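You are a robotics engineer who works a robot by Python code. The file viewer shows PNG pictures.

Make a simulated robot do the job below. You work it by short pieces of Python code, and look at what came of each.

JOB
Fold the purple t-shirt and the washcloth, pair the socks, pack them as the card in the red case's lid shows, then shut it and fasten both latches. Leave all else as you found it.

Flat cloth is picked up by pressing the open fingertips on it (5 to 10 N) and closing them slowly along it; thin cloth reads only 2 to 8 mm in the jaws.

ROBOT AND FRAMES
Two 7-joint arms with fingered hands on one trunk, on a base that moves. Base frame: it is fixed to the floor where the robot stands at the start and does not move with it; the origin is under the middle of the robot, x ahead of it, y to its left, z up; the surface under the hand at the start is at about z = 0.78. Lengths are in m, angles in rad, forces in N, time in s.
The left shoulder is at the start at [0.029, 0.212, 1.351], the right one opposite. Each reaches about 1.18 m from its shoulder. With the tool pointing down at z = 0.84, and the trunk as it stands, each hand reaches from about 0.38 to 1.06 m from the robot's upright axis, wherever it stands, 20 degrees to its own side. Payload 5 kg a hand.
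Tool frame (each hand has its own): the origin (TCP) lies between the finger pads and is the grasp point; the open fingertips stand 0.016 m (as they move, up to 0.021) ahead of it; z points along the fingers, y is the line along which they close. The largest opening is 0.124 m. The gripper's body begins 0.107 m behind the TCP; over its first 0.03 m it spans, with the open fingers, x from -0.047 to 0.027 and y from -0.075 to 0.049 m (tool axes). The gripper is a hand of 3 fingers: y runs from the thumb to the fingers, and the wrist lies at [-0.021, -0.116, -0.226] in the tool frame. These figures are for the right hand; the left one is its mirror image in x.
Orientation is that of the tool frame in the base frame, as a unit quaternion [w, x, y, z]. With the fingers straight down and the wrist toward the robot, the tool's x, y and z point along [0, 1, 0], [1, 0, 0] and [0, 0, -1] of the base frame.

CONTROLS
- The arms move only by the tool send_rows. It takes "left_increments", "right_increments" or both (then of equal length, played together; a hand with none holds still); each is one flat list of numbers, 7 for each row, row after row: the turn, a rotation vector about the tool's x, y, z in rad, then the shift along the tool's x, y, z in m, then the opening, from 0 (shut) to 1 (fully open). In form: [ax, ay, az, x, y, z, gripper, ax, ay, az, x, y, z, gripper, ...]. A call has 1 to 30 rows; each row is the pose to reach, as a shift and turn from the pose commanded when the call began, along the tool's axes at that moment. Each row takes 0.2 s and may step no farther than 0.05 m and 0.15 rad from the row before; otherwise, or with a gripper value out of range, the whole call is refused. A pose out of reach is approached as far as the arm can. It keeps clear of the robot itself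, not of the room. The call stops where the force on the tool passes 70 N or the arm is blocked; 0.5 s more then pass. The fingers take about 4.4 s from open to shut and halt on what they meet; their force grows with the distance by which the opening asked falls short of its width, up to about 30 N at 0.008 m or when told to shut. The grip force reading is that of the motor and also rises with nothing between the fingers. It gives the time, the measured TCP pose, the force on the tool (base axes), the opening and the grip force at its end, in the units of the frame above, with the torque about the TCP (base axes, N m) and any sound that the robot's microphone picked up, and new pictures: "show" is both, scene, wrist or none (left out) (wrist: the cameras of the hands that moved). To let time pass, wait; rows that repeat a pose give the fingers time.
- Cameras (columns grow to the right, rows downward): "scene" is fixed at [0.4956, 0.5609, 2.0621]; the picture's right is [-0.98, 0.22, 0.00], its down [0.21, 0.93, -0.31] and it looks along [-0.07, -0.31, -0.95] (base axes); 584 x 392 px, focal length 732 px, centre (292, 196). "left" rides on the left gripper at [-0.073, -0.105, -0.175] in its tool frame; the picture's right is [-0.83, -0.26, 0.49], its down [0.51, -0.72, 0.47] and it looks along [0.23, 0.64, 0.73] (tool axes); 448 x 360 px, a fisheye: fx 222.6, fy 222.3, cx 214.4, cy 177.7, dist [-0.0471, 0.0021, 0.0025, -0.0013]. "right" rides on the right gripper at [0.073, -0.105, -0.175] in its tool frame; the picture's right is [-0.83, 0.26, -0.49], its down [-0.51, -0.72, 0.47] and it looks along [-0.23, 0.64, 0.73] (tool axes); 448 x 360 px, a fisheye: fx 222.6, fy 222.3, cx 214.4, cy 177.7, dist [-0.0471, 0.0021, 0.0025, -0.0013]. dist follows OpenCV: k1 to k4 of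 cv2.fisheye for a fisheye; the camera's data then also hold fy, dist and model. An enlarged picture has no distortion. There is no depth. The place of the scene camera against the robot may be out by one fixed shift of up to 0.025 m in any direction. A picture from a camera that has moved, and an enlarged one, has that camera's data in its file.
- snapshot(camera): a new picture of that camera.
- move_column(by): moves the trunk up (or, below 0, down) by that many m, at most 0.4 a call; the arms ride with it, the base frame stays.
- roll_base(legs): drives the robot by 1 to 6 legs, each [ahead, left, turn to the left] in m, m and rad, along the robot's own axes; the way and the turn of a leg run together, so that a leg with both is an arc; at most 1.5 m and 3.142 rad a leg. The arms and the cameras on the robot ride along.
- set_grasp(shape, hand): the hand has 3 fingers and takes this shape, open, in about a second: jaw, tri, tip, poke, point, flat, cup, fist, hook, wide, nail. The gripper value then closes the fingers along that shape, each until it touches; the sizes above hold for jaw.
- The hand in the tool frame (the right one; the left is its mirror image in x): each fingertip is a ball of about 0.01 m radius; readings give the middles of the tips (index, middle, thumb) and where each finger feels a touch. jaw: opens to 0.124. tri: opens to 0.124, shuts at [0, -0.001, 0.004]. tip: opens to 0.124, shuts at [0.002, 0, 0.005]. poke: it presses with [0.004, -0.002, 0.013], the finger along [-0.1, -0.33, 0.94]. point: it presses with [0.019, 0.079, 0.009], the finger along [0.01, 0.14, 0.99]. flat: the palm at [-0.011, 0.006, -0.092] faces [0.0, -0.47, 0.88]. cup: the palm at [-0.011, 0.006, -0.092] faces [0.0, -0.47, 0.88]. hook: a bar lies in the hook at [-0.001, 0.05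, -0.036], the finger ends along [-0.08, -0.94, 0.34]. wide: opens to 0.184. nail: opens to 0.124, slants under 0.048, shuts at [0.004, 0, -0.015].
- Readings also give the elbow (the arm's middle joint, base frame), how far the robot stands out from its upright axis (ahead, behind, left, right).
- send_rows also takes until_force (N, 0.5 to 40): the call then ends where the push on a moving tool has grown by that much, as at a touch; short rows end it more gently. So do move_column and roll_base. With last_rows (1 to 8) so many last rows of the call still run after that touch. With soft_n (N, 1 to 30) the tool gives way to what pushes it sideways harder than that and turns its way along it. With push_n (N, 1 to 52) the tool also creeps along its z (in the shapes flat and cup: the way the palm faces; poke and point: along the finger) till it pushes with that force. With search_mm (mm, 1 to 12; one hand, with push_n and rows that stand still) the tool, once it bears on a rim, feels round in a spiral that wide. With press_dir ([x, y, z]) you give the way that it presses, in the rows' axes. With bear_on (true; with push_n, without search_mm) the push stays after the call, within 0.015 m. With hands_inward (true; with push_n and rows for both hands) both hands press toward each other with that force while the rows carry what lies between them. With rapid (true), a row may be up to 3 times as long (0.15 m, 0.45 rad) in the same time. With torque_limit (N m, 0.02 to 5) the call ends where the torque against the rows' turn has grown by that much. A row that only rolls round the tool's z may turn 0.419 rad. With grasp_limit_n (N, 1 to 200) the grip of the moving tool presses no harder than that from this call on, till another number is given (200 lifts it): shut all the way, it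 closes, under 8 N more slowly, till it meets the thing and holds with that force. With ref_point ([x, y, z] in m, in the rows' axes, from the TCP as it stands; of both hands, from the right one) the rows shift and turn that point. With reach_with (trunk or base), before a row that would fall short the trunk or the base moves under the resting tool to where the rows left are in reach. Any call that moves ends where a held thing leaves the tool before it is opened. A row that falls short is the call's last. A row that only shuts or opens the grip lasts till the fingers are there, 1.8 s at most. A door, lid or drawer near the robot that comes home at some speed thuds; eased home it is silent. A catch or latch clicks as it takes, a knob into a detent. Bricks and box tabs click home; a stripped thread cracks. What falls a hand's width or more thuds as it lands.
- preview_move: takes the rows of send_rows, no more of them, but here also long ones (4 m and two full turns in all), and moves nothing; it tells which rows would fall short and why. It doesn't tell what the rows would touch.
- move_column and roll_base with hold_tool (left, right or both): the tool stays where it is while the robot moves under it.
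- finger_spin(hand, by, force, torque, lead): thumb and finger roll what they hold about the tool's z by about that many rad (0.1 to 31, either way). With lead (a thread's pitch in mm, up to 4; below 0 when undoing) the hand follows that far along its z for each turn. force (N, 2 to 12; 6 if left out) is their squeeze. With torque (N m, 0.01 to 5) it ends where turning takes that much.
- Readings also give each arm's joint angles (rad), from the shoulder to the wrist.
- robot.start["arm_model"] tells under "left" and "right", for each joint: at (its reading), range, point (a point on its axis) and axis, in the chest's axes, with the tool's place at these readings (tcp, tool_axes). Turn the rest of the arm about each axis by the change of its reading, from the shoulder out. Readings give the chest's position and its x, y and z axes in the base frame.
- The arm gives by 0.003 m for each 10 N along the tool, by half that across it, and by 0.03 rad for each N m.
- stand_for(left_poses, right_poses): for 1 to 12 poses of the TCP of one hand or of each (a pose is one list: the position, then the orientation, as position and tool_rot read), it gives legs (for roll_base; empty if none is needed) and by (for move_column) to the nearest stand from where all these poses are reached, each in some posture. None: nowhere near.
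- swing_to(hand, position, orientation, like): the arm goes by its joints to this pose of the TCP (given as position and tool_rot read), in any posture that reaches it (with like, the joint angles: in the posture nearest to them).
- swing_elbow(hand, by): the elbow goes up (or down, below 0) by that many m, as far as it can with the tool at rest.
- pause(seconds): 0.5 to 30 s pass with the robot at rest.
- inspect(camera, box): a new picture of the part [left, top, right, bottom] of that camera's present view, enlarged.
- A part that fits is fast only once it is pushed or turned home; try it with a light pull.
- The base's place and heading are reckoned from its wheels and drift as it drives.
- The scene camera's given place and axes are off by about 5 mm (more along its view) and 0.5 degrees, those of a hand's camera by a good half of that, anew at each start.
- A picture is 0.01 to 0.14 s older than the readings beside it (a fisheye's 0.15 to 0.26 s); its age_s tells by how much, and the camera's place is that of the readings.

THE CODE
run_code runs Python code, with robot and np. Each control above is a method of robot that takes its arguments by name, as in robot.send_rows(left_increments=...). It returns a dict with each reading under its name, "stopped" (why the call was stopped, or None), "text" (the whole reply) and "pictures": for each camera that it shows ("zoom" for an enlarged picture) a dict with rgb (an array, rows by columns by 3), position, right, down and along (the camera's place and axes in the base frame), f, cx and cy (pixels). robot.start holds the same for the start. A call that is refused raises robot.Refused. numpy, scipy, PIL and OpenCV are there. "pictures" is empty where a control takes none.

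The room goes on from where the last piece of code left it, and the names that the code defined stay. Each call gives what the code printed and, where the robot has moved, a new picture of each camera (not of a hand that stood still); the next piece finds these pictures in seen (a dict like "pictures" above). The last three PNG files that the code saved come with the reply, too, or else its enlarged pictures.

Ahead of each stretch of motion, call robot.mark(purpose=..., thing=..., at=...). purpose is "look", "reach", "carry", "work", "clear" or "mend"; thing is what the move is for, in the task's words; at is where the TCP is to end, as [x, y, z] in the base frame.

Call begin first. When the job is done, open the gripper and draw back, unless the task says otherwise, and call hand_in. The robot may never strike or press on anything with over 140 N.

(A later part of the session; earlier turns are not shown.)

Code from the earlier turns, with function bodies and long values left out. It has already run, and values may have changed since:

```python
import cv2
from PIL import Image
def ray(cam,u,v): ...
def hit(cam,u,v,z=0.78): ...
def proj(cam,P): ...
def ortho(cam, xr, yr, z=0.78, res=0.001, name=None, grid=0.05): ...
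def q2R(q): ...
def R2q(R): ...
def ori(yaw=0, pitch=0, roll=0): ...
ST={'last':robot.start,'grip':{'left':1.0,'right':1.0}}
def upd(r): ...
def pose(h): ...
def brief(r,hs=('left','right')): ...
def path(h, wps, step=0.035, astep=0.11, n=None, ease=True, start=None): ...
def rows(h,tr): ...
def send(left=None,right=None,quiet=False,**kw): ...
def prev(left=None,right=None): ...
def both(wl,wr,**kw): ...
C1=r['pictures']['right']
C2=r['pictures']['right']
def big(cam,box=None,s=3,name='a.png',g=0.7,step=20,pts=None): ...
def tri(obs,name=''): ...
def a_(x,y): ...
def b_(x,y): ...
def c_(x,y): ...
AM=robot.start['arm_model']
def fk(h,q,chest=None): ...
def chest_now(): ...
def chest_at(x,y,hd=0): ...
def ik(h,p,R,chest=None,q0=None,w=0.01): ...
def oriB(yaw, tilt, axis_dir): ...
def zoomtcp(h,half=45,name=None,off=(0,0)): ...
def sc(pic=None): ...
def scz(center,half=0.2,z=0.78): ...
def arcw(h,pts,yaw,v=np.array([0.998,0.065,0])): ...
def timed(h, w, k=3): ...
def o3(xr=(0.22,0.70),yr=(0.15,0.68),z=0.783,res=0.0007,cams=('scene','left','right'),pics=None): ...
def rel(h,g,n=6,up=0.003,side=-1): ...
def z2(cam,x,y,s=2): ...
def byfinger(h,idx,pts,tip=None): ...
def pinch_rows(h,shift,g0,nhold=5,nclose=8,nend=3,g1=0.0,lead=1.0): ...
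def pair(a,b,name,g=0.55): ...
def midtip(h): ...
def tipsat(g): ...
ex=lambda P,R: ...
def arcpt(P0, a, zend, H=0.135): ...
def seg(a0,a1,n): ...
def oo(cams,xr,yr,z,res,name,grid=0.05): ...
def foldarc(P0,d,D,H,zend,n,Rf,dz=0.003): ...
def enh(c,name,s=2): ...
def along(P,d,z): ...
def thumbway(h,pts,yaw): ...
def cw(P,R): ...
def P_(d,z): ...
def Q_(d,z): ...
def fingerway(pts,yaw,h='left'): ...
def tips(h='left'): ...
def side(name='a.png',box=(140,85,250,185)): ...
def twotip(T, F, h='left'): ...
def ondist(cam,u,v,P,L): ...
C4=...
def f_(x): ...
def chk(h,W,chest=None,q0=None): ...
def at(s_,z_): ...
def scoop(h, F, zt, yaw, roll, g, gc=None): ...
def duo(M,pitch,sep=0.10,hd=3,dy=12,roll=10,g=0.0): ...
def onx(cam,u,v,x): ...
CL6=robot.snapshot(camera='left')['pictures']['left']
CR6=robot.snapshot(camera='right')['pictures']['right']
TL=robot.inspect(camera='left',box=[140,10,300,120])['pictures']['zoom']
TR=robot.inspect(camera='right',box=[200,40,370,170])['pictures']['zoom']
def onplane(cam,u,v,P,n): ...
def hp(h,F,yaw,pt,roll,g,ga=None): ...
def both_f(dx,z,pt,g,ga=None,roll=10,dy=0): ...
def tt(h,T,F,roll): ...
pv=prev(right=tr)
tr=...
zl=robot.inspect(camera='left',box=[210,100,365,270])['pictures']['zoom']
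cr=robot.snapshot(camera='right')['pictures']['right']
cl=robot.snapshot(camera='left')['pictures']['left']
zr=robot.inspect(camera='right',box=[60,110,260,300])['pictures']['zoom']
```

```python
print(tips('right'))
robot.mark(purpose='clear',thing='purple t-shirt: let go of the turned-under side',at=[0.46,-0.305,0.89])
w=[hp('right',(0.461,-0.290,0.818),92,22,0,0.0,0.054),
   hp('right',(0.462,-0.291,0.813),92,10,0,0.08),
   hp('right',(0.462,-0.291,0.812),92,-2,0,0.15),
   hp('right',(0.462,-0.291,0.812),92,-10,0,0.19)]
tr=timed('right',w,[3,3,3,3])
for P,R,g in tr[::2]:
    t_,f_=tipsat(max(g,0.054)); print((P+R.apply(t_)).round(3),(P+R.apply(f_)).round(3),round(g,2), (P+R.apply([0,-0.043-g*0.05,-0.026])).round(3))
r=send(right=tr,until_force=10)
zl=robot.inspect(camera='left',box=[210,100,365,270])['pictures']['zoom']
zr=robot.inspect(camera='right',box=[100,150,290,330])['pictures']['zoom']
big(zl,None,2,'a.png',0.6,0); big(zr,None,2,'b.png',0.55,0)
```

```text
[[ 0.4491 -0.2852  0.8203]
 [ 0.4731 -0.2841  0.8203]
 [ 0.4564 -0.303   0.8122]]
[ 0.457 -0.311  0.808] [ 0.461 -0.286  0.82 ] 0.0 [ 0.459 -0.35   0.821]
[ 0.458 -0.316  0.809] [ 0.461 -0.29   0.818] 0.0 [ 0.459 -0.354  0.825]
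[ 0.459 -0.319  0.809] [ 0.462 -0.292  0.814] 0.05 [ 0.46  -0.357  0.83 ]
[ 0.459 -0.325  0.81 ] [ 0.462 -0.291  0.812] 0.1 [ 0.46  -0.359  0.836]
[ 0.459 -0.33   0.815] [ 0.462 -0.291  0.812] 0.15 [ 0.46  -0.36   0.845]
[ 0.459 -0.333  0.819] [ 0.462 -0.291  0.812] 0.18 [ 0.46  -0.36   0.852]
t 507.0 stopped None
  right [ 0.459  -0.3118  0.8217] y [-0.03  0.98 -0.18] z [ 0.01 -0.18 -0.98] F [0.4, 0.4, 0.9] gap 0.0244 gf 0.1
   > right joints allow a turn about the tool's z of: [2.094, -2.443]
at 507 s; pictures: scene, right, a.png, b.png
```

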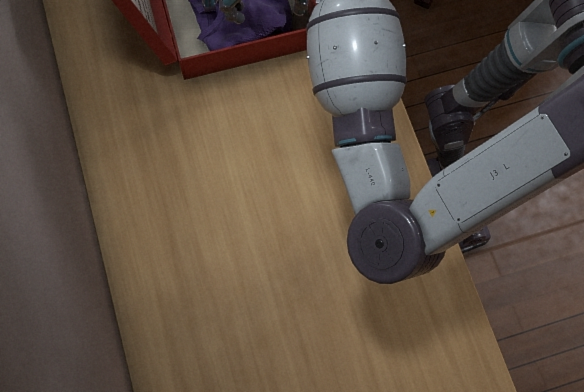

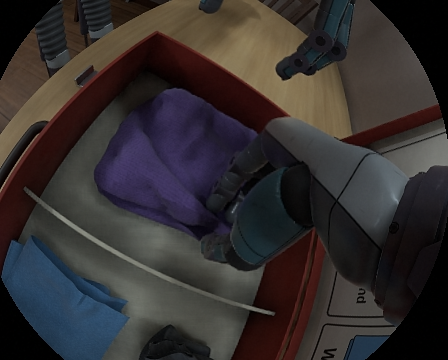

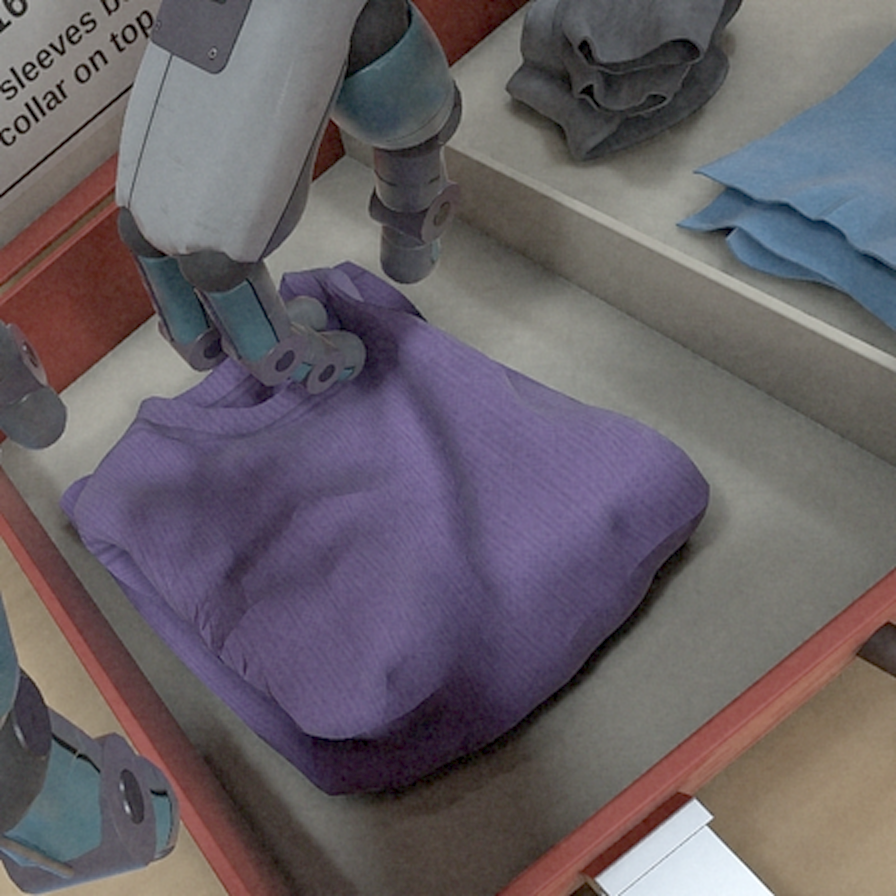

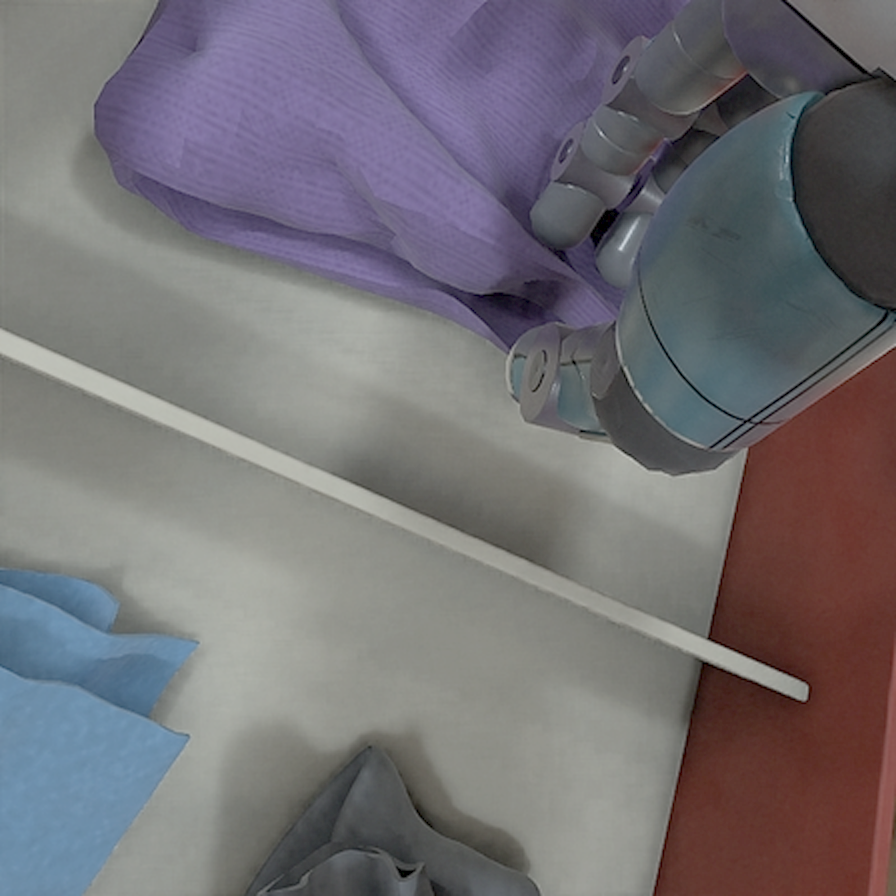

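```python
robot.mark(purpose='clear',thing='purple t-shirt',at=[0.45,-0.335,0.93])
tr=path('right',[((0.459,-0.310,0.838),ori(92,-8),0.2),((0.455,-0.318,0.88),ori(92,-6),0.25),((0.45,-0.335,0.935),ori(92,-4),0.3)],step=0.018)
r=send(right=tr)
zl=robot.inspect(camera='left',box=[210,100,365,270])['pictures']['zoom']; cr=robot.snapshot(camera='right')['pictures']['right']; cl=robot.snapshot(camera='left')['pictures']['left']
zr=robot.inspect(camera='right',box=[100,120,260,280])['pictures']['zoom']
big(zl,None,2,'a.png',0.6,0); big(zr,None,2,'b.png',0.55,0)
oo([zl,zr],(0.26,0.58),(-0.42,-0.12),0.80,0.0006,'c.png',0.02)
```

```text
t 509.9 stopped None
  right [ 0.4496 -0.3356  0.9349] y [-0.03  1.   -0.07] z [ 0.01 -0.07 -1.  ] F [-0.1, 0.1, 0.3] gap 0.0366 gf 0.0
   > right joints allow a turn about the tool's z of: [2.618, -2.269]
at 510 s; pictures: scene, right, a.png, b.png, c.png
```

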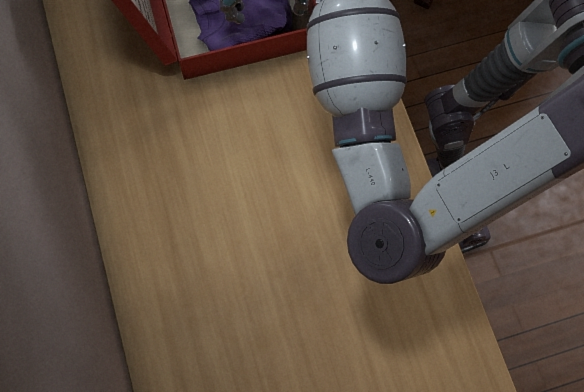

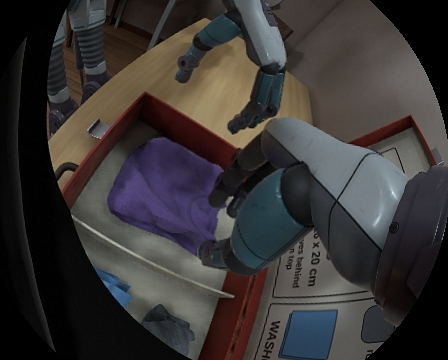

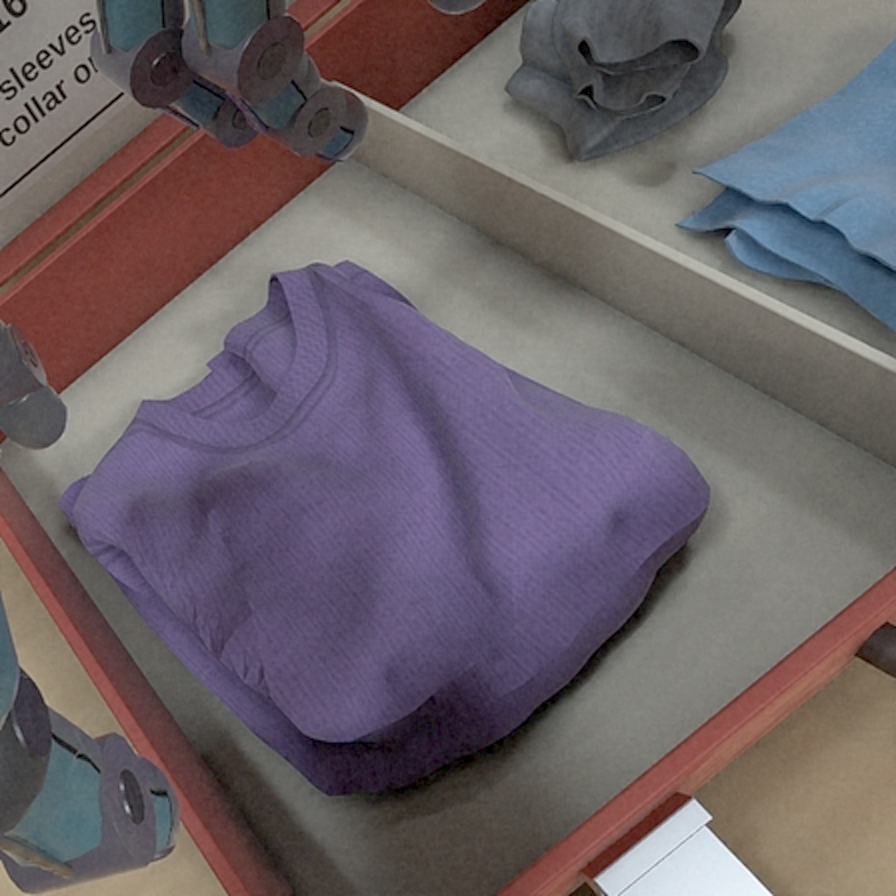

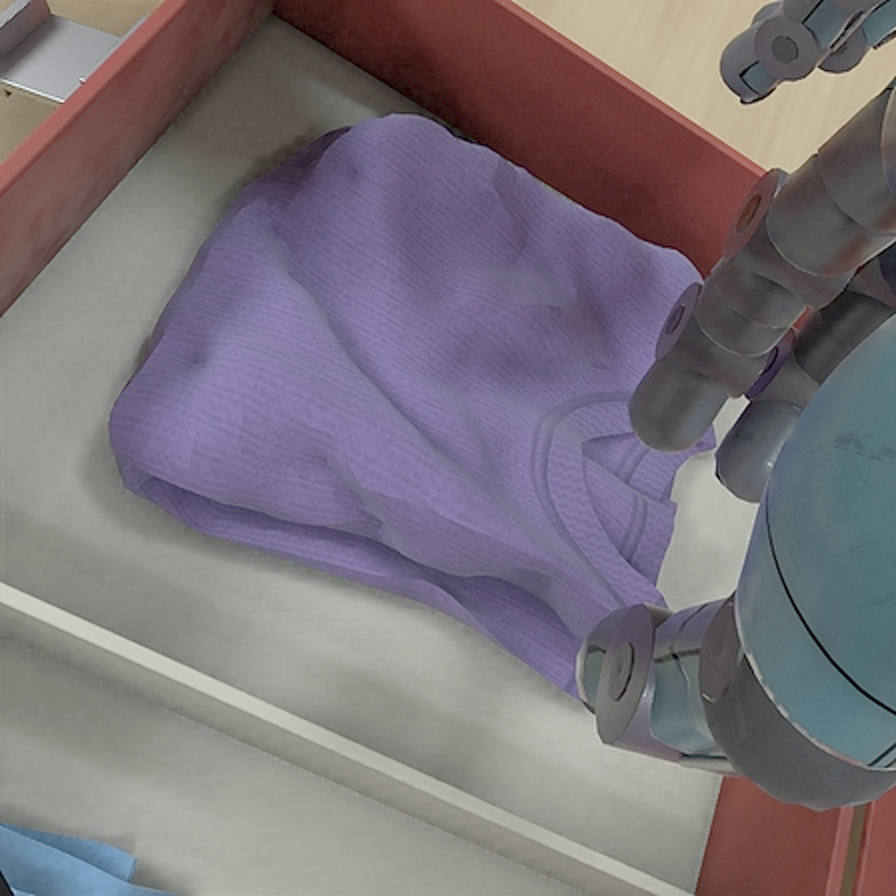

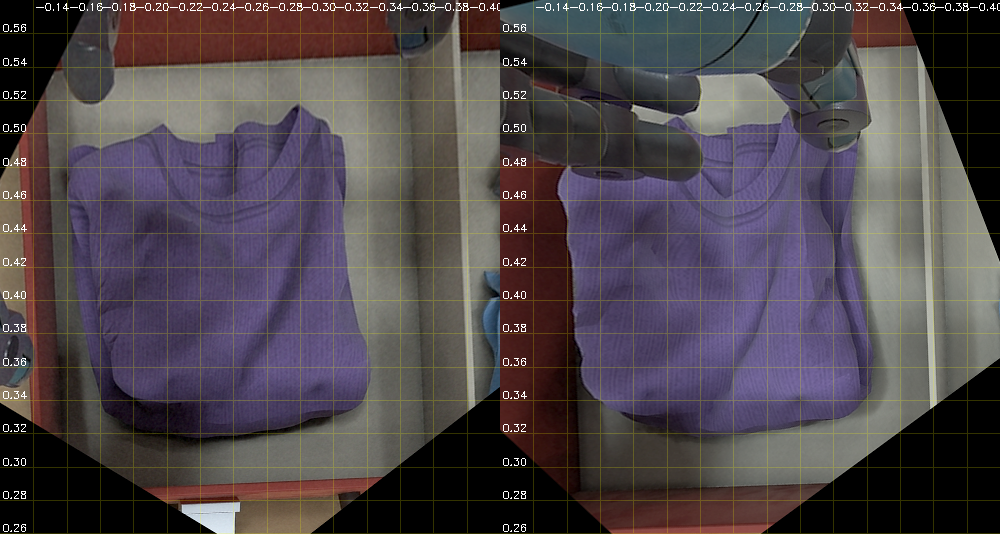

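```python
SL,SR=zl,zr
tri([z2(zl,612,520),z2(zr,200,358)],'dimple R')
tri([z2(zl,400,672),z2(zr,352,178)],'dimple L')
tri([z2(zl,143,400),z2(zr,712,445)],'collar L tip')
tri([z2(zl,222,350),z2(zr,675,503)],'collar back step')
tri([z2(zl,505,372),z2(zr,372,522)],'edge kink')
# plane sweep on high-passed pictures
def hpf(a):
    g=cv2.cvtColor(a,cv2.COLOR_RGB2GRAY).astype(np.float32); return g
def orth0(c,z): return ortho(c,(0.30,0.53),(-0.36,-0.14),z=z,res=0.001,grid=None)
try:
    zs_=np.arange(0.785,0.85,0.002); S=[]
    for z in zs_:
        a=hpf(orth0(zl,z)); b=hpf(orth0(zr,z))
        a=cv2.GaussianBlur(a,(0,0),1.2)-cv2.GaussianBlur(a,(0,0),7); b=cv2.GaussianBlur(b,(0,0),1.2)-cv2.GaussianBlur(b,(0,0),7)
        G=lambda x: cv2.GaussianBlur(x,(0,0),9)
        S.append(G(a*b)/np.sqrt(G(a*a)*G(b*b)+1e-6))
    S=np.array(S); Z=zs_[S.argmax(0)]; Cc=S.max(0)
    for i in range(20,215,15):
        print('x %.3f'%(0.53-i*0.001),' '.join(('%4.0f'%((Z[i,j]-0.785)*1000) if Cc[i,j]>0.35 else '   .') for j in range(25,205,15)))
except Exception as e: print(e)
# rectangle
for c in (zl,):
    o=ortho(c,(0.28,0.56),(-0.38,-0.12),z=0.80,res=0.0005,grid=None); h=cv2.cvtColor(o,cv2.COLOR_RGB2HSV)
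    m=((h[...,0]>118)&(h[...,0]<150)&(h[...,1]>60)).astype(np.uint8); m=cv2.morphologyEx(m,cv2.MORPH_OPEN,np.ones((5,5)))
    cs=max(cv2.findContours(m,0,1)[0],key=cv2.contourArea); rr=cv2.minAreaRect(cs); print(np.array(rr[1])*0.05,rr[2],cv2.contourArea(cs)/(rr[1][0]*rr[1][1]))
```

```text
dimple R [ 0.343  -0.3043  0.816 ] [1.1 1.1]
dimple L [ 0.3454 -0.224   0.8179] [0.5 0.5]
collar L tip [ 0.5138 -0.2186  0.7889] [0.8 0.8]
collar back step [ 0.5007 -0.2578  0.8018] [1. 1.]
edge kink [ 0.4077 -0.3218  0.8119] [1.6 1.6]
x 0.510   12   14    .   58   64    2    4   16   38   14    .    .
x 0.495    .    .    .   60   64    6   16   18   22    .    .    0
x 0.480   24    .    .   36   22   20   18   20   24    .    4    2
x 0.465   26   28   28   20   10   10   20   22   24    8    8    8
x 0.450    4   30   26   22   10   12   22   24   26    .    4    4
x 0.435    2   32   24   26   28    .   22   28   34    .   58    4
x 0.420    0   32   30   28   30   32   28   30   34   36   58    2
x 0.405    2   34   32   30   32   32   30   32   34   36   18    2
x 0.390   64   18    .   34   30   30   30   30   32   36   16    2
x 0.375   14   14   40   36   32   30   28   30   32   36   40    .
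x 0.360   14   14   38   36   34   32   30   30   32   36   34    .
x 0.345   12    .   36   34   32   30   30   30   32   32   32   10
x 0.330    2    4    6    2   30    8    6    4    4    6   10    8
[18.9151 16.9635] 81.8698959350586 0.8783606916601306
at 510 s; pictures: none, as the robot has not moved
```

```python
big(cl,None,2,'a.png',0.6,0); big(cr,None,2,'b.png',0.6,0)
z1=robot.inspect(camera='left',box=[290,70,420,200])['pictures']['zoom']; big(z1,None,2,'c.png',0.6,0)
print(robot.start['text'][:3000] if 'text' in robot.start else '')
```

```text
time: 0.0
left_position: [0.5318, 0.628, 0.9939]
left_tool_rot: [0.002, 0.708, 0.706, 0.002]
left_force: [0.0, 0.0, 0.0]
left_ft_torque: [0.0, 0.0, 0.0]
left_finger_gap: 0.1236
left_grasp_force: 0.1
left_shape: jaw
left_fingertips: [[-0.0091, 0.0704, 0.0039], [0.0162, 0.0709, 0.005], [-0.0006, -0.0714, 0.0027]]
left_joint angles: [0.016, 0.92, 0.518, 1.888, 1.026, -1.297, -0.04]
left_elbow: [-0.0011, 0.603, 1.0739]
right_position: [0.5999, 0.0465, 0.9341]
right_tool_rot: [0.001, 0.708, 0.706, 0.0]
right_force: [0.0, 0.0, 0.0]
right_ft_torque: [0.0, 0.0, 0.0]
right_finger_gap: 0.1236
right_grasp_force: 0.0
right_shape: jaw
right_fingertips: [[0.0091, 0.0713, 0.0038], [-0.0157, 0.0719, 0.0047], [0.0, -0.0717, 0.0019]]
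right_joint angles: [0.714, 0.225, -0.785, 2.028, 0.033, -1.751, 0.817]
right_elbow: [0.2678, -0.294, 0.943]
trunk travel left (down, up): [-0.533, 0.03]
robot x, y, heading: [0.0004, -0.0007, -0.001]
stands out: [0.7, 0.26, 0.72, 0.38]
chest position: [0.0097, -0.0001, 1.3551]
chest axes: [[0.9718, 0.0, -0.2357], [0.0, 1.0, 0.0], [0.2357, 0.0, 0.9718]]
at 510 s; pictures: a.png, b.png, c.png
```

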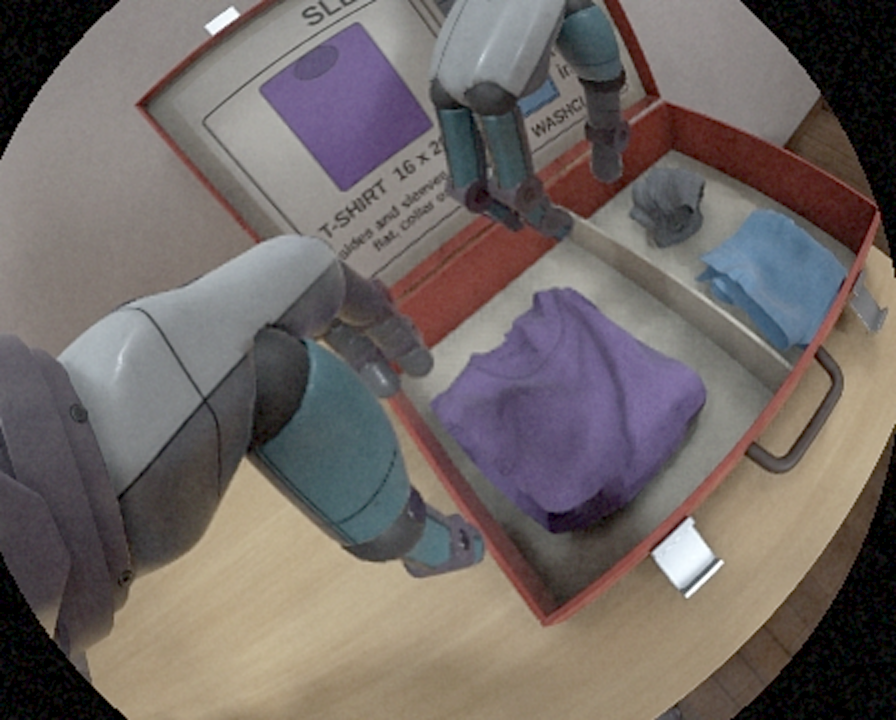

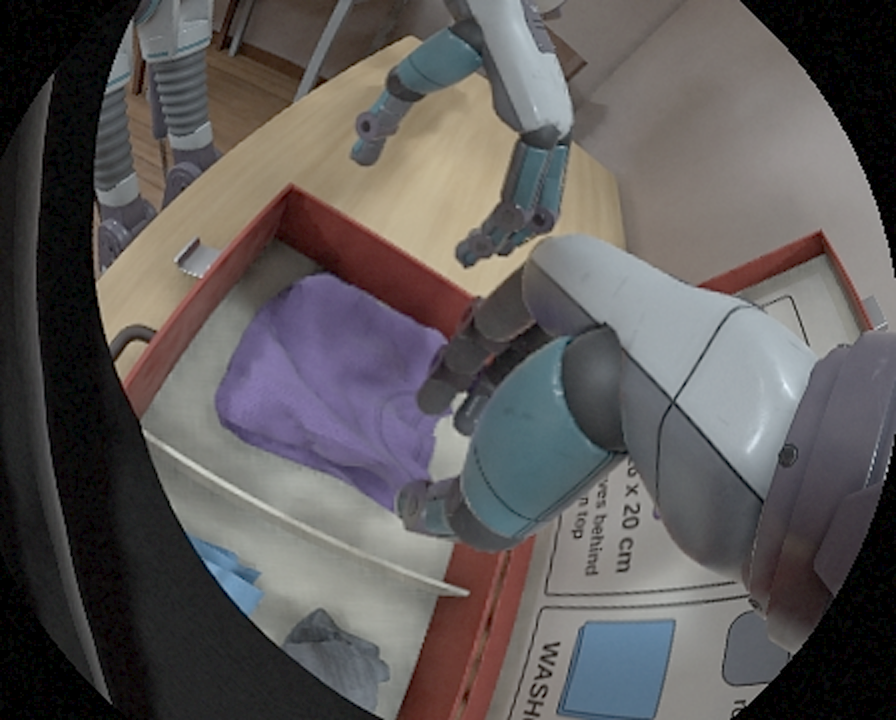

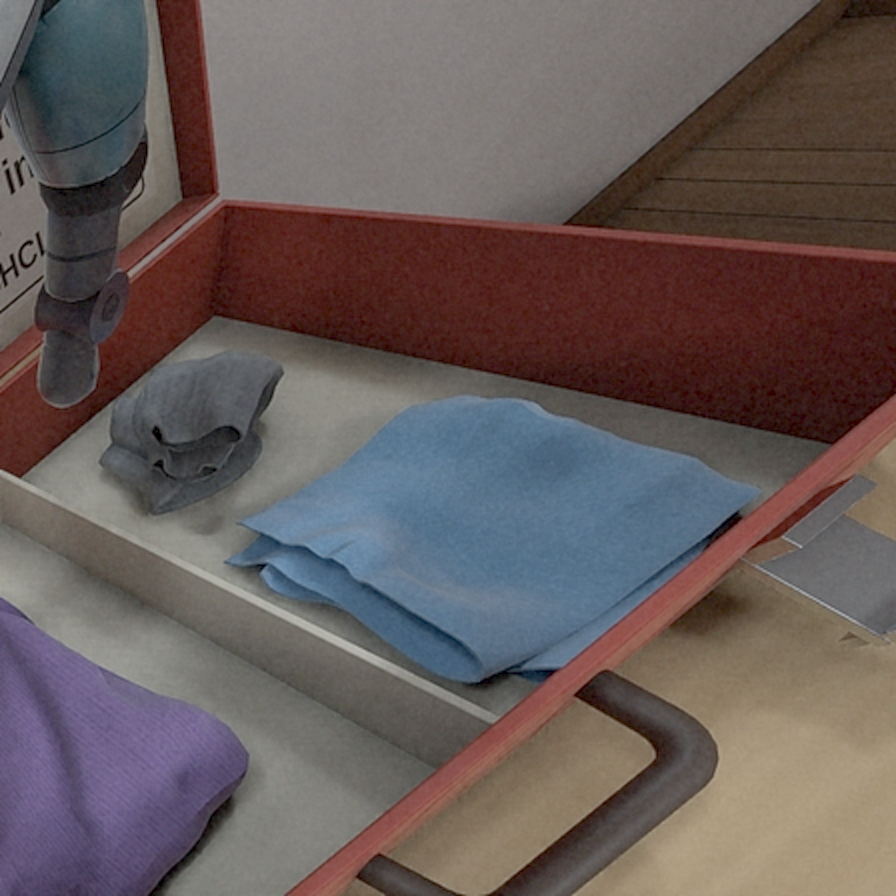

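```python
big(TL,None,2,'a.png',0.6,0); big(TR,None,2,'b.png',0.6,0)
for n in ['TL','TR','CL6','CR6','C1','C2','LA','RA']:
    c=globals()[n]; print(n,np.round(c['position'],3),c['rgb'].shape,proj(c,[(0.645,-0.362,1.14)]))
ims=[]
for c in (CL6,CR6,C1,C2):
    u,v=proj(c,[(0.645,-0.362,1.14)])[0]; u=int(np.clip(u,45,c['rgb'].shape[1]-45)); v=int(np.clip(v,45,c['rgb'].shape[0]-45))
    ims.append(big(c,[u-45,v-45,u+45,v+45],5,'c.png',0.6,10))
Image.fromarray(np.vstack([np.hstack(ims[:2]),np.hstack(ims[2:])])).save('c.png')
```

```text
TL [ 0.371 -0.221  1.161] (448, 448, 3) [[314.1927 180.977 ]]
TR [ 0.374 -0.29   1.16 ] (448, 448, 3) [[260.1626 305.0633]]
CL6 [ 0.371 -0.221  1.161] (360, 448, 3) [[259.2973  37.344 ]]
CR6 [ 0.374 -0.29   1.16 ] (360, 448, 3) [[331.6699 121.4708]]
C1 [ 0.264 -0.244  1.17 ] (360, 448, 3) [[230.7409  41.9665]]
C2 [ 0.275 -0.315  1.164] (360, 448, 3) [[174.1334 -13.9364]]
LA [ 0.218 -0.23   0.994] (448, 448, 3) [[ -247.3977 -1084.079 ]]
RA [ 0.221 -0.297  0.994] (448, 448, 3) [[1232.8601 -702.7077]]
at 510 s; pictures: a.png, b.png, c.png
```

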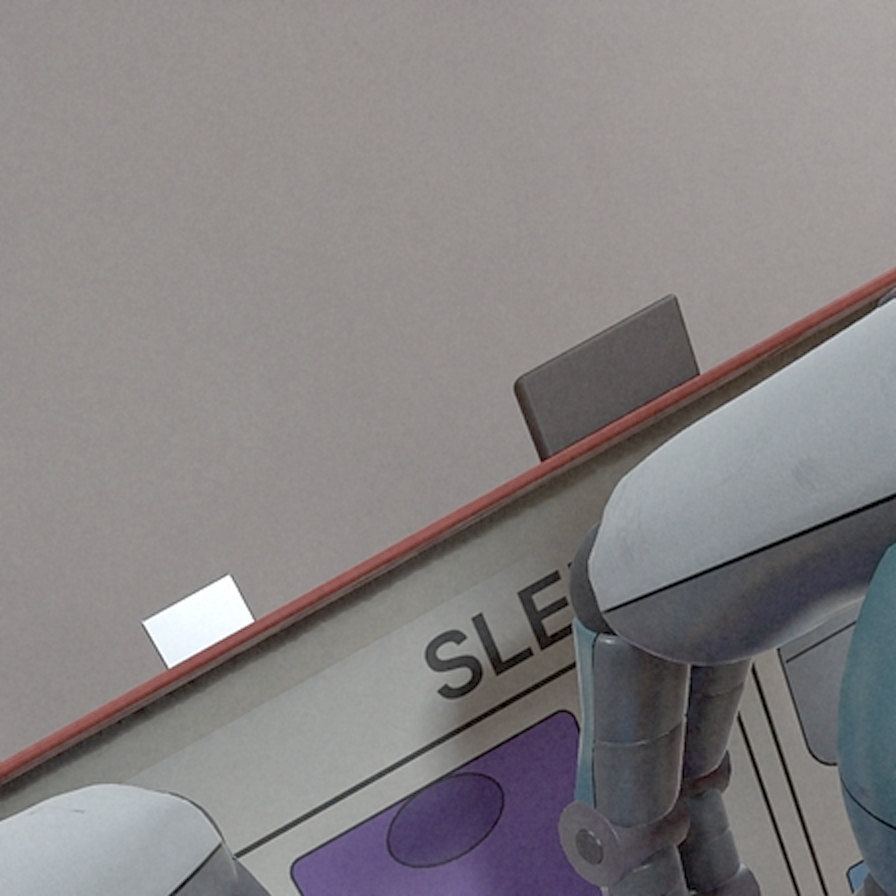

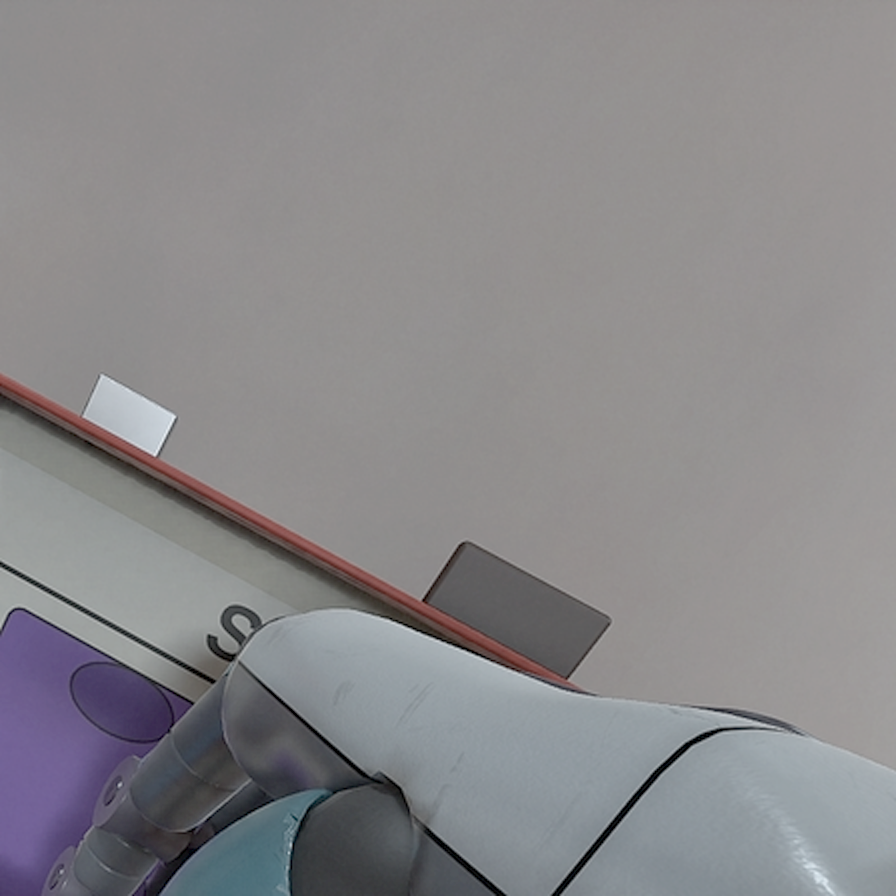

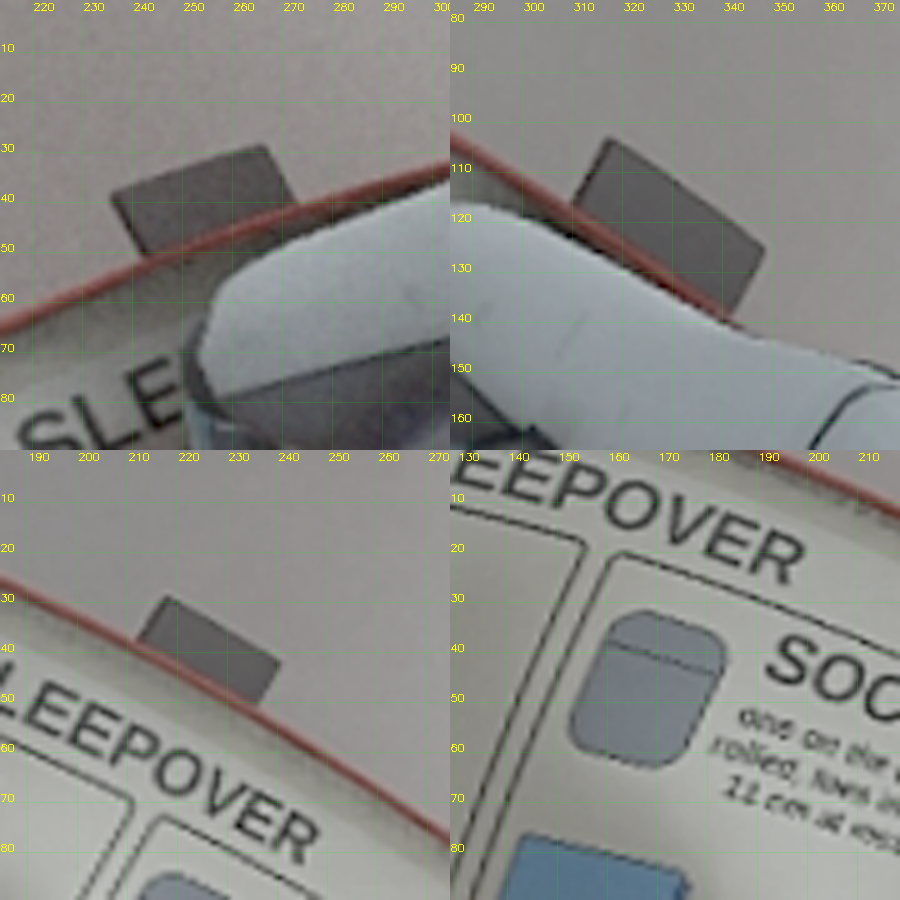

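```python
print(ST['last']['text'][:1500])
print(np.array(AM['right']['range']))
H=np.array([0.568,-0.365,0.858]); ex_=np.array([np.cos(np.radians(2.3)),np.sin(np.radians(2.3)),0])
def arc(a,r=0.298): return H-ex_*r*np.cos(np.radians(a))+np.array([0,0,r*np.sin(np.radians(a))])
W=[((0.47,-0.35,1.10),ori(45,-8),0.4),((0.58,-0.362,1.21),ori(2,-15),0.4)]+[(arc(a),ori(2.3,pt),0.1) for a,pt in [(107,-20),(85,-3),(60,17),(35,38),(15,55),(3,65)]]
q=chk('right',W)
print('thumb at latches')
for y in (-0.503,-0.243):
    Wl=thumbway('right',[((0.243,y,0.794),65,1.0),((0.24,y,0.84),65,1.0),((0.262,y,0.868),65,1.0)],2.3)
    chk('right',Wl,q0=q)
pv=prev(right=W)
```

```text
time: 509.9
left_position: [0.3755, -0.1649, 0.9292]
left_tool_rot: [0.021, 0.777, 0.628, -0.028]
left_force: [0.0, -0.4, 0.0]
left_ft_torque: [0.05, -0.01, 0.02]
left_finger_gap: 0.0877
left_grasp_force: 0.0
left_shape: jaw
left_fingertips: [[-0.008, 0.0527, 0.0049], [0.0149, 0.0538, 0.0047], [-0.0009, -0.054, 0.0031]]
left_joint angles: [1.096, 0.267, -1.401, 2.119, 0.298, -1.702, 1.367]
left_elbow: [0.295, 0.324, 1.044]
right_position: [0.4496, -0.3356, 0.9349]
right_tool_rot: [0.002, -0.017, 0.999, -0.033]
right_force: [-0.1, 0.1, 0.3]
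right_ft_torque: [-0.03, -0.04, -0.01]
right_finger_gap: 0.0366
right_grasp_force: 0.0
right_shape: jaw
right_fingertips: [[0.008, 0.0272, 0.0052], [-0.0163, 0.0276, 0.0043], [0.0002, -0.0288, 0.0029]]
right_joint angles: [0.557, 0.918, -0.26, 1.831, 1.532, -1.599, -1.154]
right_elbow: [0.0601, -0.566, 1.077]
right joints allow a turn about the tool's z of: [2.618, -2.269]
trunk travel left (down, up): [-0.532, 0.031]
robot x, y, heading: [-0.0991, 0.0223, -0.001]
stands out: [0.62, 0.26, 0.38, 0.68]
chest position: [-0.0841, 0.0207, 1.354]
chest axes: [[0.9708, -0.0014, -0.2399], [0.0014, 1.0, 0.0001], [0.2399, -0.0004, 0.9708]]
[[-1.1519  2.9671]
 [-0.4014  2.5656]
 [-2.5656  2.5656]
 [ 0.0349  2.5133]
 [-2.8623  2.8623]
 [-2.0071  2.0071]
 [-3.002   3.002 ]]
[ 0.47 -0.35  1.1 ] q [ 0.67  0.97 -0.09  2.04  1.33 -1.65 -0.23] err 0.000 0.00 margin 0.36 j6 elbow [ 0.08 -0.58  1.11] wrist [ 0.43 -0.42  1.34]
[ 0.58  -0.362  1.21 ] q [ 1.15  0.79 -0.31  1.79  0.96 -1.99  0.38] err 0.000 0.00 margin 0.02 j6 elbow [ 0.23 -0.52  1.16] wrist [ 0.53 -0.39  1.46]
[ 0.655 -0.362  1.143] q [ 1.2   0.69 -0.43  1.52  0.87 -1.89  0.27] err 0.000 0.00 margin 0.12 j6 elbow [ 0.26 -0.49  1.16] wrist [ 0.62 -0.38  1.39]
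[ 0.542 -0.366  1.155] q [ 0.82  0.84 -0.1   2.04  0.88 -1.78  0.39] err 0.000 0.00 margin 0.23 j6 elbow [ 0.14 -0.54  1.1 ] wrist [ 0.44 -0.39  1.39]
[ 0.419 -0.371  1.116] q [ 0.22  0.61  0.43  2.46  0.73 -1.55  0.21] err 0.000 0.00 margin 0.05 j4 elbow [-0.04 -0.48  0.97] wrist [ 0.24 -0.4   1.3 ]
[ 0.324 -0.375  1.029] q [-0.31  0.19  0.68  2.49  1.01 -0.8  -0.39] err 0.010 0.05 margin 0.02 j4 elbow [-0.29 -0.3   0.94] wrist [ 0.1  -0.42  1.12]
[ 0.28  -0.377  0.935] q [-0.28 -0.26  0.8   2.29  1.67 -0.83 -1.37] err 0.000 0.00 margin 0.14 j2 elbow [-0.28 -0.09  0.93] wrist [ 0.03 -0.41  0.97]
[ 0.271 -0.377  0.874] q [-0.18 -0.36  0.9   2.05  1.97 -1.02 -1.76] err 0.000 0.00 margin 0.04 j2 elbow [-0.23 -0.05  0.92] wrist [ 0.02 -0.41  0.86]
thumb at latches
[ 0.27  -0.502  0.861] q [-0.11 -0.13  1.    1.86  2.05 -1.06 -1.71] err 0.000 0.00 margin 0.27 j2 elbow [-0.21 -0.16  0.89] wrist [ 0.02 -0.53  0.85]
[ 0.267 -0.502  0.907] q [-0.14 -0.12  1.01  1.96  2.03 -1.01 -1.61] err 0.000 0.00 margin 0.28 j2 elbow [-0.23 -0.16  0.9 ] wrist [ 0.02 -0.53  0.9 ]
[ 0.289 -0.502  0.935] q [-0.13 -0.09  0.98  2.01  1.99 -0.95 -1.54] err 0.000 0.00 margin 0.31 j2 elbow [-0.22 -0.18  0.9 ] wrist [ 0.04 -0.53  0.93]
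[ 0.27  -0.242  0.861] q [-0.45 -0.38  0.48  2.12  2.17 -0.78 -2.13] err 0.000 0.00 margin 0.02 j2 elbow [-0.33 -0.03  0.98] wrist [ 0.02 -0.27  0.85]
[ 0.267 -0.242  0.907] q [-0.49 -0.37  0.46  2.24  2.13 -0.71 -2.05] err 0.000 0.00 margin 0.03 j2 elbow [-0.34 -0.03  0.99] wrist [ 0.02 -0.27  0.9 ]
[ 0.289 -0.242  0.935] q [-0.48 -0.33  0.42  2.3   2.06 -0.62 -1.97] err 0.000 0.00 margin 0.08 j2 elbow [-0.34 -0.05  0.98] wrist [ 0.04 -0.27  0.93]
right hand would fall short: row 6, 7 (row 6: joint 4 at its end (1 is at the shoulder); short by 0.097 m and 0.314 rad; another posture of the arm reaches the last pose; with reach_with the robot looks for a place from which the rows are in reach)
right fingertips at the last pose, as now bent (base frame): [[0.287, -0.368, 0.896], [0.288, -0.392, 0.896], [0.261, -0.377, 0.845]]
at 510 s; pictures: scene
```

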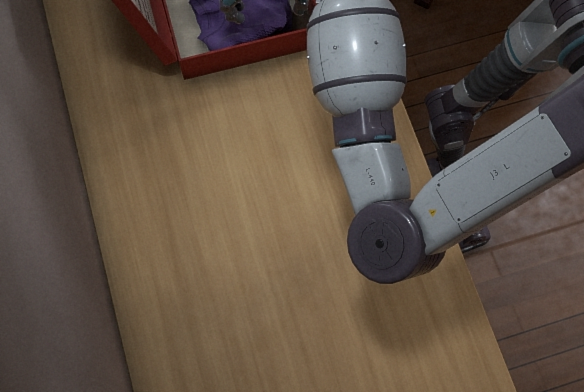

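```python
cams={k:v for k,v in globals().items() if isinstance(v,dict) and 'rgb' in v and 'along' in v}
Q=np.array([(-0.55,0.1,0.0),(-0.5,-0.15,0.0),(-0.45,-0.3,0.75)])
for k,c in cams.items():
    a=np.array(c['along']); p_=np.array(c['position']); ang=[np.degrees(np.arccos((q-p_)@a/np.linalg.norm(q-p_))) for q in Q]
    if min(ang)<70: print(k,c['rgb'].shape,p_.round(2),a.round(2),np.round(ang))
```

```text
zr (448, 448, 3) [ 0.38 -0.43  1.12] [ 0.22  0.6  -0.77] [51. 55. 78.]
zs (392, 584, 3) [0.5  0.56 2.06] [-0.07 -0.31 -0.95] [23. 21. 31.]
zL2 (448, 448, 3) [0.39 0.14 1.02] [ 0.28  0.06 -0.96] [59. 59. 90.]
zl2 (448, 448, 3) [0.35 0.46 1.05] [ 0.42 -0.53 -0.73] [66. 60. 76.]
C3 (360, 448, 3) [ 0.51 -0.33  1.09] [-0.03 -0.68 -0.74] [70. 62. 75.]
ZS1 (448, 448, 3) [ 0.46 -0.28  1.09] [ 0.1  -0.67 -0.73] [73. 65. 80.]
zsc (392, 584, 3) [0.5  0.55 2.06] [-0.07 -0.31 -0.95] [23. 21. 31.]
C4 (360, 448, 3) [ 0.3  -0.61  1.01] [ 0.21  0.69 -0.7 ] [47. 51. 73.]
zr2 (448, 448, 3) [ 0.29 -0.58  1.08] [ 0.34  0.59 -0.73] [53. 56. 79.]
zl3 (448, 448, 3) [0.35 0.46 1.05] [ 0.42 -0.53 -0.73] [66. 60. 76.]
zl4 (448, 448, 3) [0.35 0.46 1.05] [ 0.42 -0.53 -0.73] [66. 60. 76.]
cr (360, 448, 3) [ 0.38 -0.43  1.12] [ 0.22  0.6  -0.77] [51. 55. 78.]
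SR (448, 448, 3) [ 0.38 -0.43  1.12] [ 0.22  0.6  -0.77] [51. 55. 78.]
at 510 s; pictures: none, as the robot has not moved
```

```python
s_=robot.snapshot(camera='scene')['pictures']['scene']
big(s_,[350,0,584,392],3,'a.png',0.55,0,pts=[(x,y,0) for x in (-0.1,-0.3,-0.5) for y in (-0.2,0,0.2,0.4)])
big(C4,None,2,'b.png',0.55,0,pts=[(x,y,0) for x in (-0.1,-0.3,-0.5) for y in (-0.2,0,0.2,0.4)])
def marg(h,W,chest,q0):
    rg=np.array(AM[h]['range']); q=np.array(q0); out=[]
    for P,R,*_ in W:
        q,e1,e2,pts=ik(h,P,R,chest,q0=q); m=np.minimum(q-rg[:,0],rg[:,1]-q); out.append((m.min()-10*e1-e2,m.argmin()+1))
    return out,q
q0=np.array(ST['last']['right_joint angles'])
for bx,by in [(-0.2,0.022),(-0.25,0.05),(-0.25,0.12),(-0.3,0.05),(-0.2,0.15)]:
    ch=chest_at(bx,by,0); o,q=marg('right',W,ch,q0); s=' '.join('%.2f(%d)'%a for a in o)
    for y in (-0.503,-0.243):
        o,_=marg('right',thumbway('right',[((0.243,y,0.794),65,1.0),((0.262,y,0.868),65,1.0)],2.3),ch,q); s+=' | '+' '.join('%.2f(%d)'%a for a in o)
    print(bx,by,s)
```

```text
-0.2 0.022 0.33(6) 0.11(6) 0.24(6) 0.30(6) 0.28(4) 0.12(4) 0.31(4) 0.53(4) | 0.71(1) 0.59(4) | 0.46(4) 0.31(4)
-0.25 0.05 0.34(6) 0.20(6) 0.36(6) 0.37(6) 0.42(4) 0.24(4) 0.41(4) 0.62(4) | 0.82(1) 0.69(4) | 0.53(4) 0.38(4)
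-0.25 0.12 0.35(6) 0.24(6) 0.42(6) 0.42(6) 0.52(4) 0.34(4) 0.45(2) 0.30(2) | 0.51(2) 0.54(2) | 0.07(2) 0.08(2)
-0.3 0.05 0.35(6) 0.28(6) 0.15(4) 0.43(6) 0.54(4) 0.33(4) 0.48(4) 0.68(4) | 0.89(4) 0.76(4) | 0.59(4) 0.46(4)
-0.2 0.15 0.37(6) 0.20(6) 0.32(6) 0.40(6) 0.46(4) 0.32(4) 0.38(2) 0.28(2) | 0.50(2) 0.53(2) | 0.03(2) 0.04(2)
at 510 s; pictures: a.png, b.png
```

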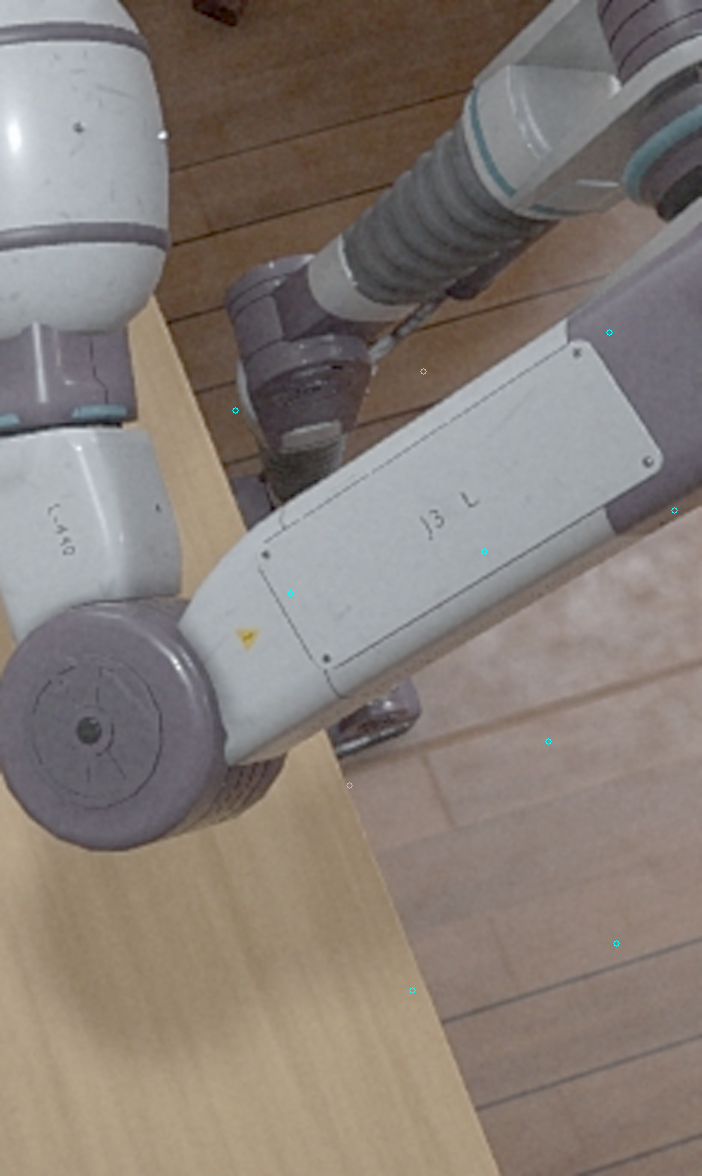

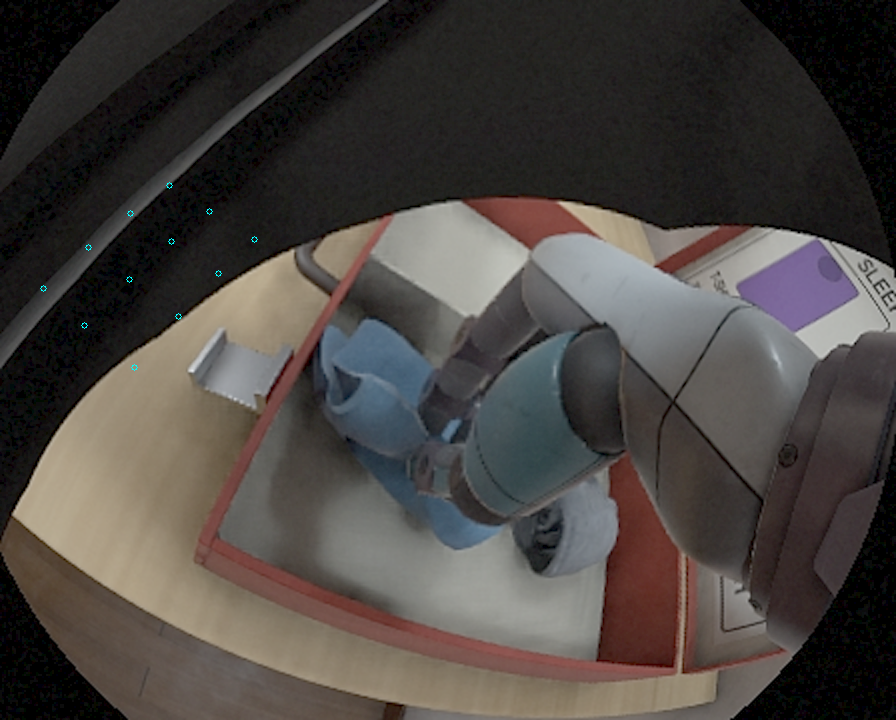

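```python
robot.mark(purpose='reach',thing="red case's lid: step back for room",at=[0.31,-0.315,0.935])
r=upd(robot.roll_base(legs=[[-0.14,0.02,0.0]])); print(r['text'])
cl=robot.snapshot(camera='left')['pictures']['left']; cr=robot.snapshot(camera='right')['pictures']['right']
big(cl,None,2,'a.png',0.6,0,pts=[(0.276,-0.152,0.858),(0.292,-0.59,0.858),(0.552,-0.142,0.858),(0.567,-0.577,0.858),(0.611,-0.136,1.126),(0.638,-0.575,1.131),(0.645,-0.362,1.149)]); big(cr,None,2,'b.png',0.6,0,pts=[(0.276,-0.152,0.858),(0.292,-0.59,0.858),(0.552,-0.142,0.858),(0.567,-0.577,0.858),(0.611,-0.136,1.126)])
```

```text
time: 511.9
left_position: [0.2348, -0.1444, 0.929]
left_tool_rot: [0.021, 0.777, 0.628, -0.028]
left_force: [0.3, -0.4, 0.2]
left_ft_torque: [0.06, 0.05, 0.0]
left_finger_gap: 0.0877
left_grasp_force: 0.1
left_shape: jaw
left_fingertips: [[-0.008, 0.0527, 0.0049], [0.0149, 0.0538, 0.0047], [-0.0009, -0.054, 0.0031]]
left_joint angles: [1.096, 0.267, -1.401, 2.119, 0.297, -1.702, 1.367]
left_elbow: [0.1539, 0.345, 1.0441]
right_position: [0.3089, -0.3147, 0.934]
right_tool_rot: [0.001, -0.016, 0.999, -0.033]
right_force: [0.1, -0.1, 0.3]
right_ft_torque: [-0.02, 0.0, 0.0]
right_finger_gap: 0.0366
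right_grasp_force: 0.0
right_shape: jaw
right_fingertips: [[0.008, 0.0272, 0.0052], [-0.0163, 0.0276, 0.0043], [0.0002, -0.0288, 0.0029]]
right_joint angles: [0.557, 0.918, -0.262, 1.831, 1.531, -1.599, -1.154]
right_elbow: [-0.082, -0.544, 1.076]
trunk travel left (down, up): [-0.532, 0.031]
robot x, y, heading: [-0.24, 0.0447, 0.001]
stands out: [0.62, 0.26, 0.38, 0.68]
chest position: [-0.2244, 0.0418, 1.3539]
chest axes: [[0.9706, -0.0022, -0.2407], [0.0023, 1.0, 0.0], [0.2407, -0.0006, 0.9706]]
at 512 s; pictures: scene, right, left, a.png, b.png
```

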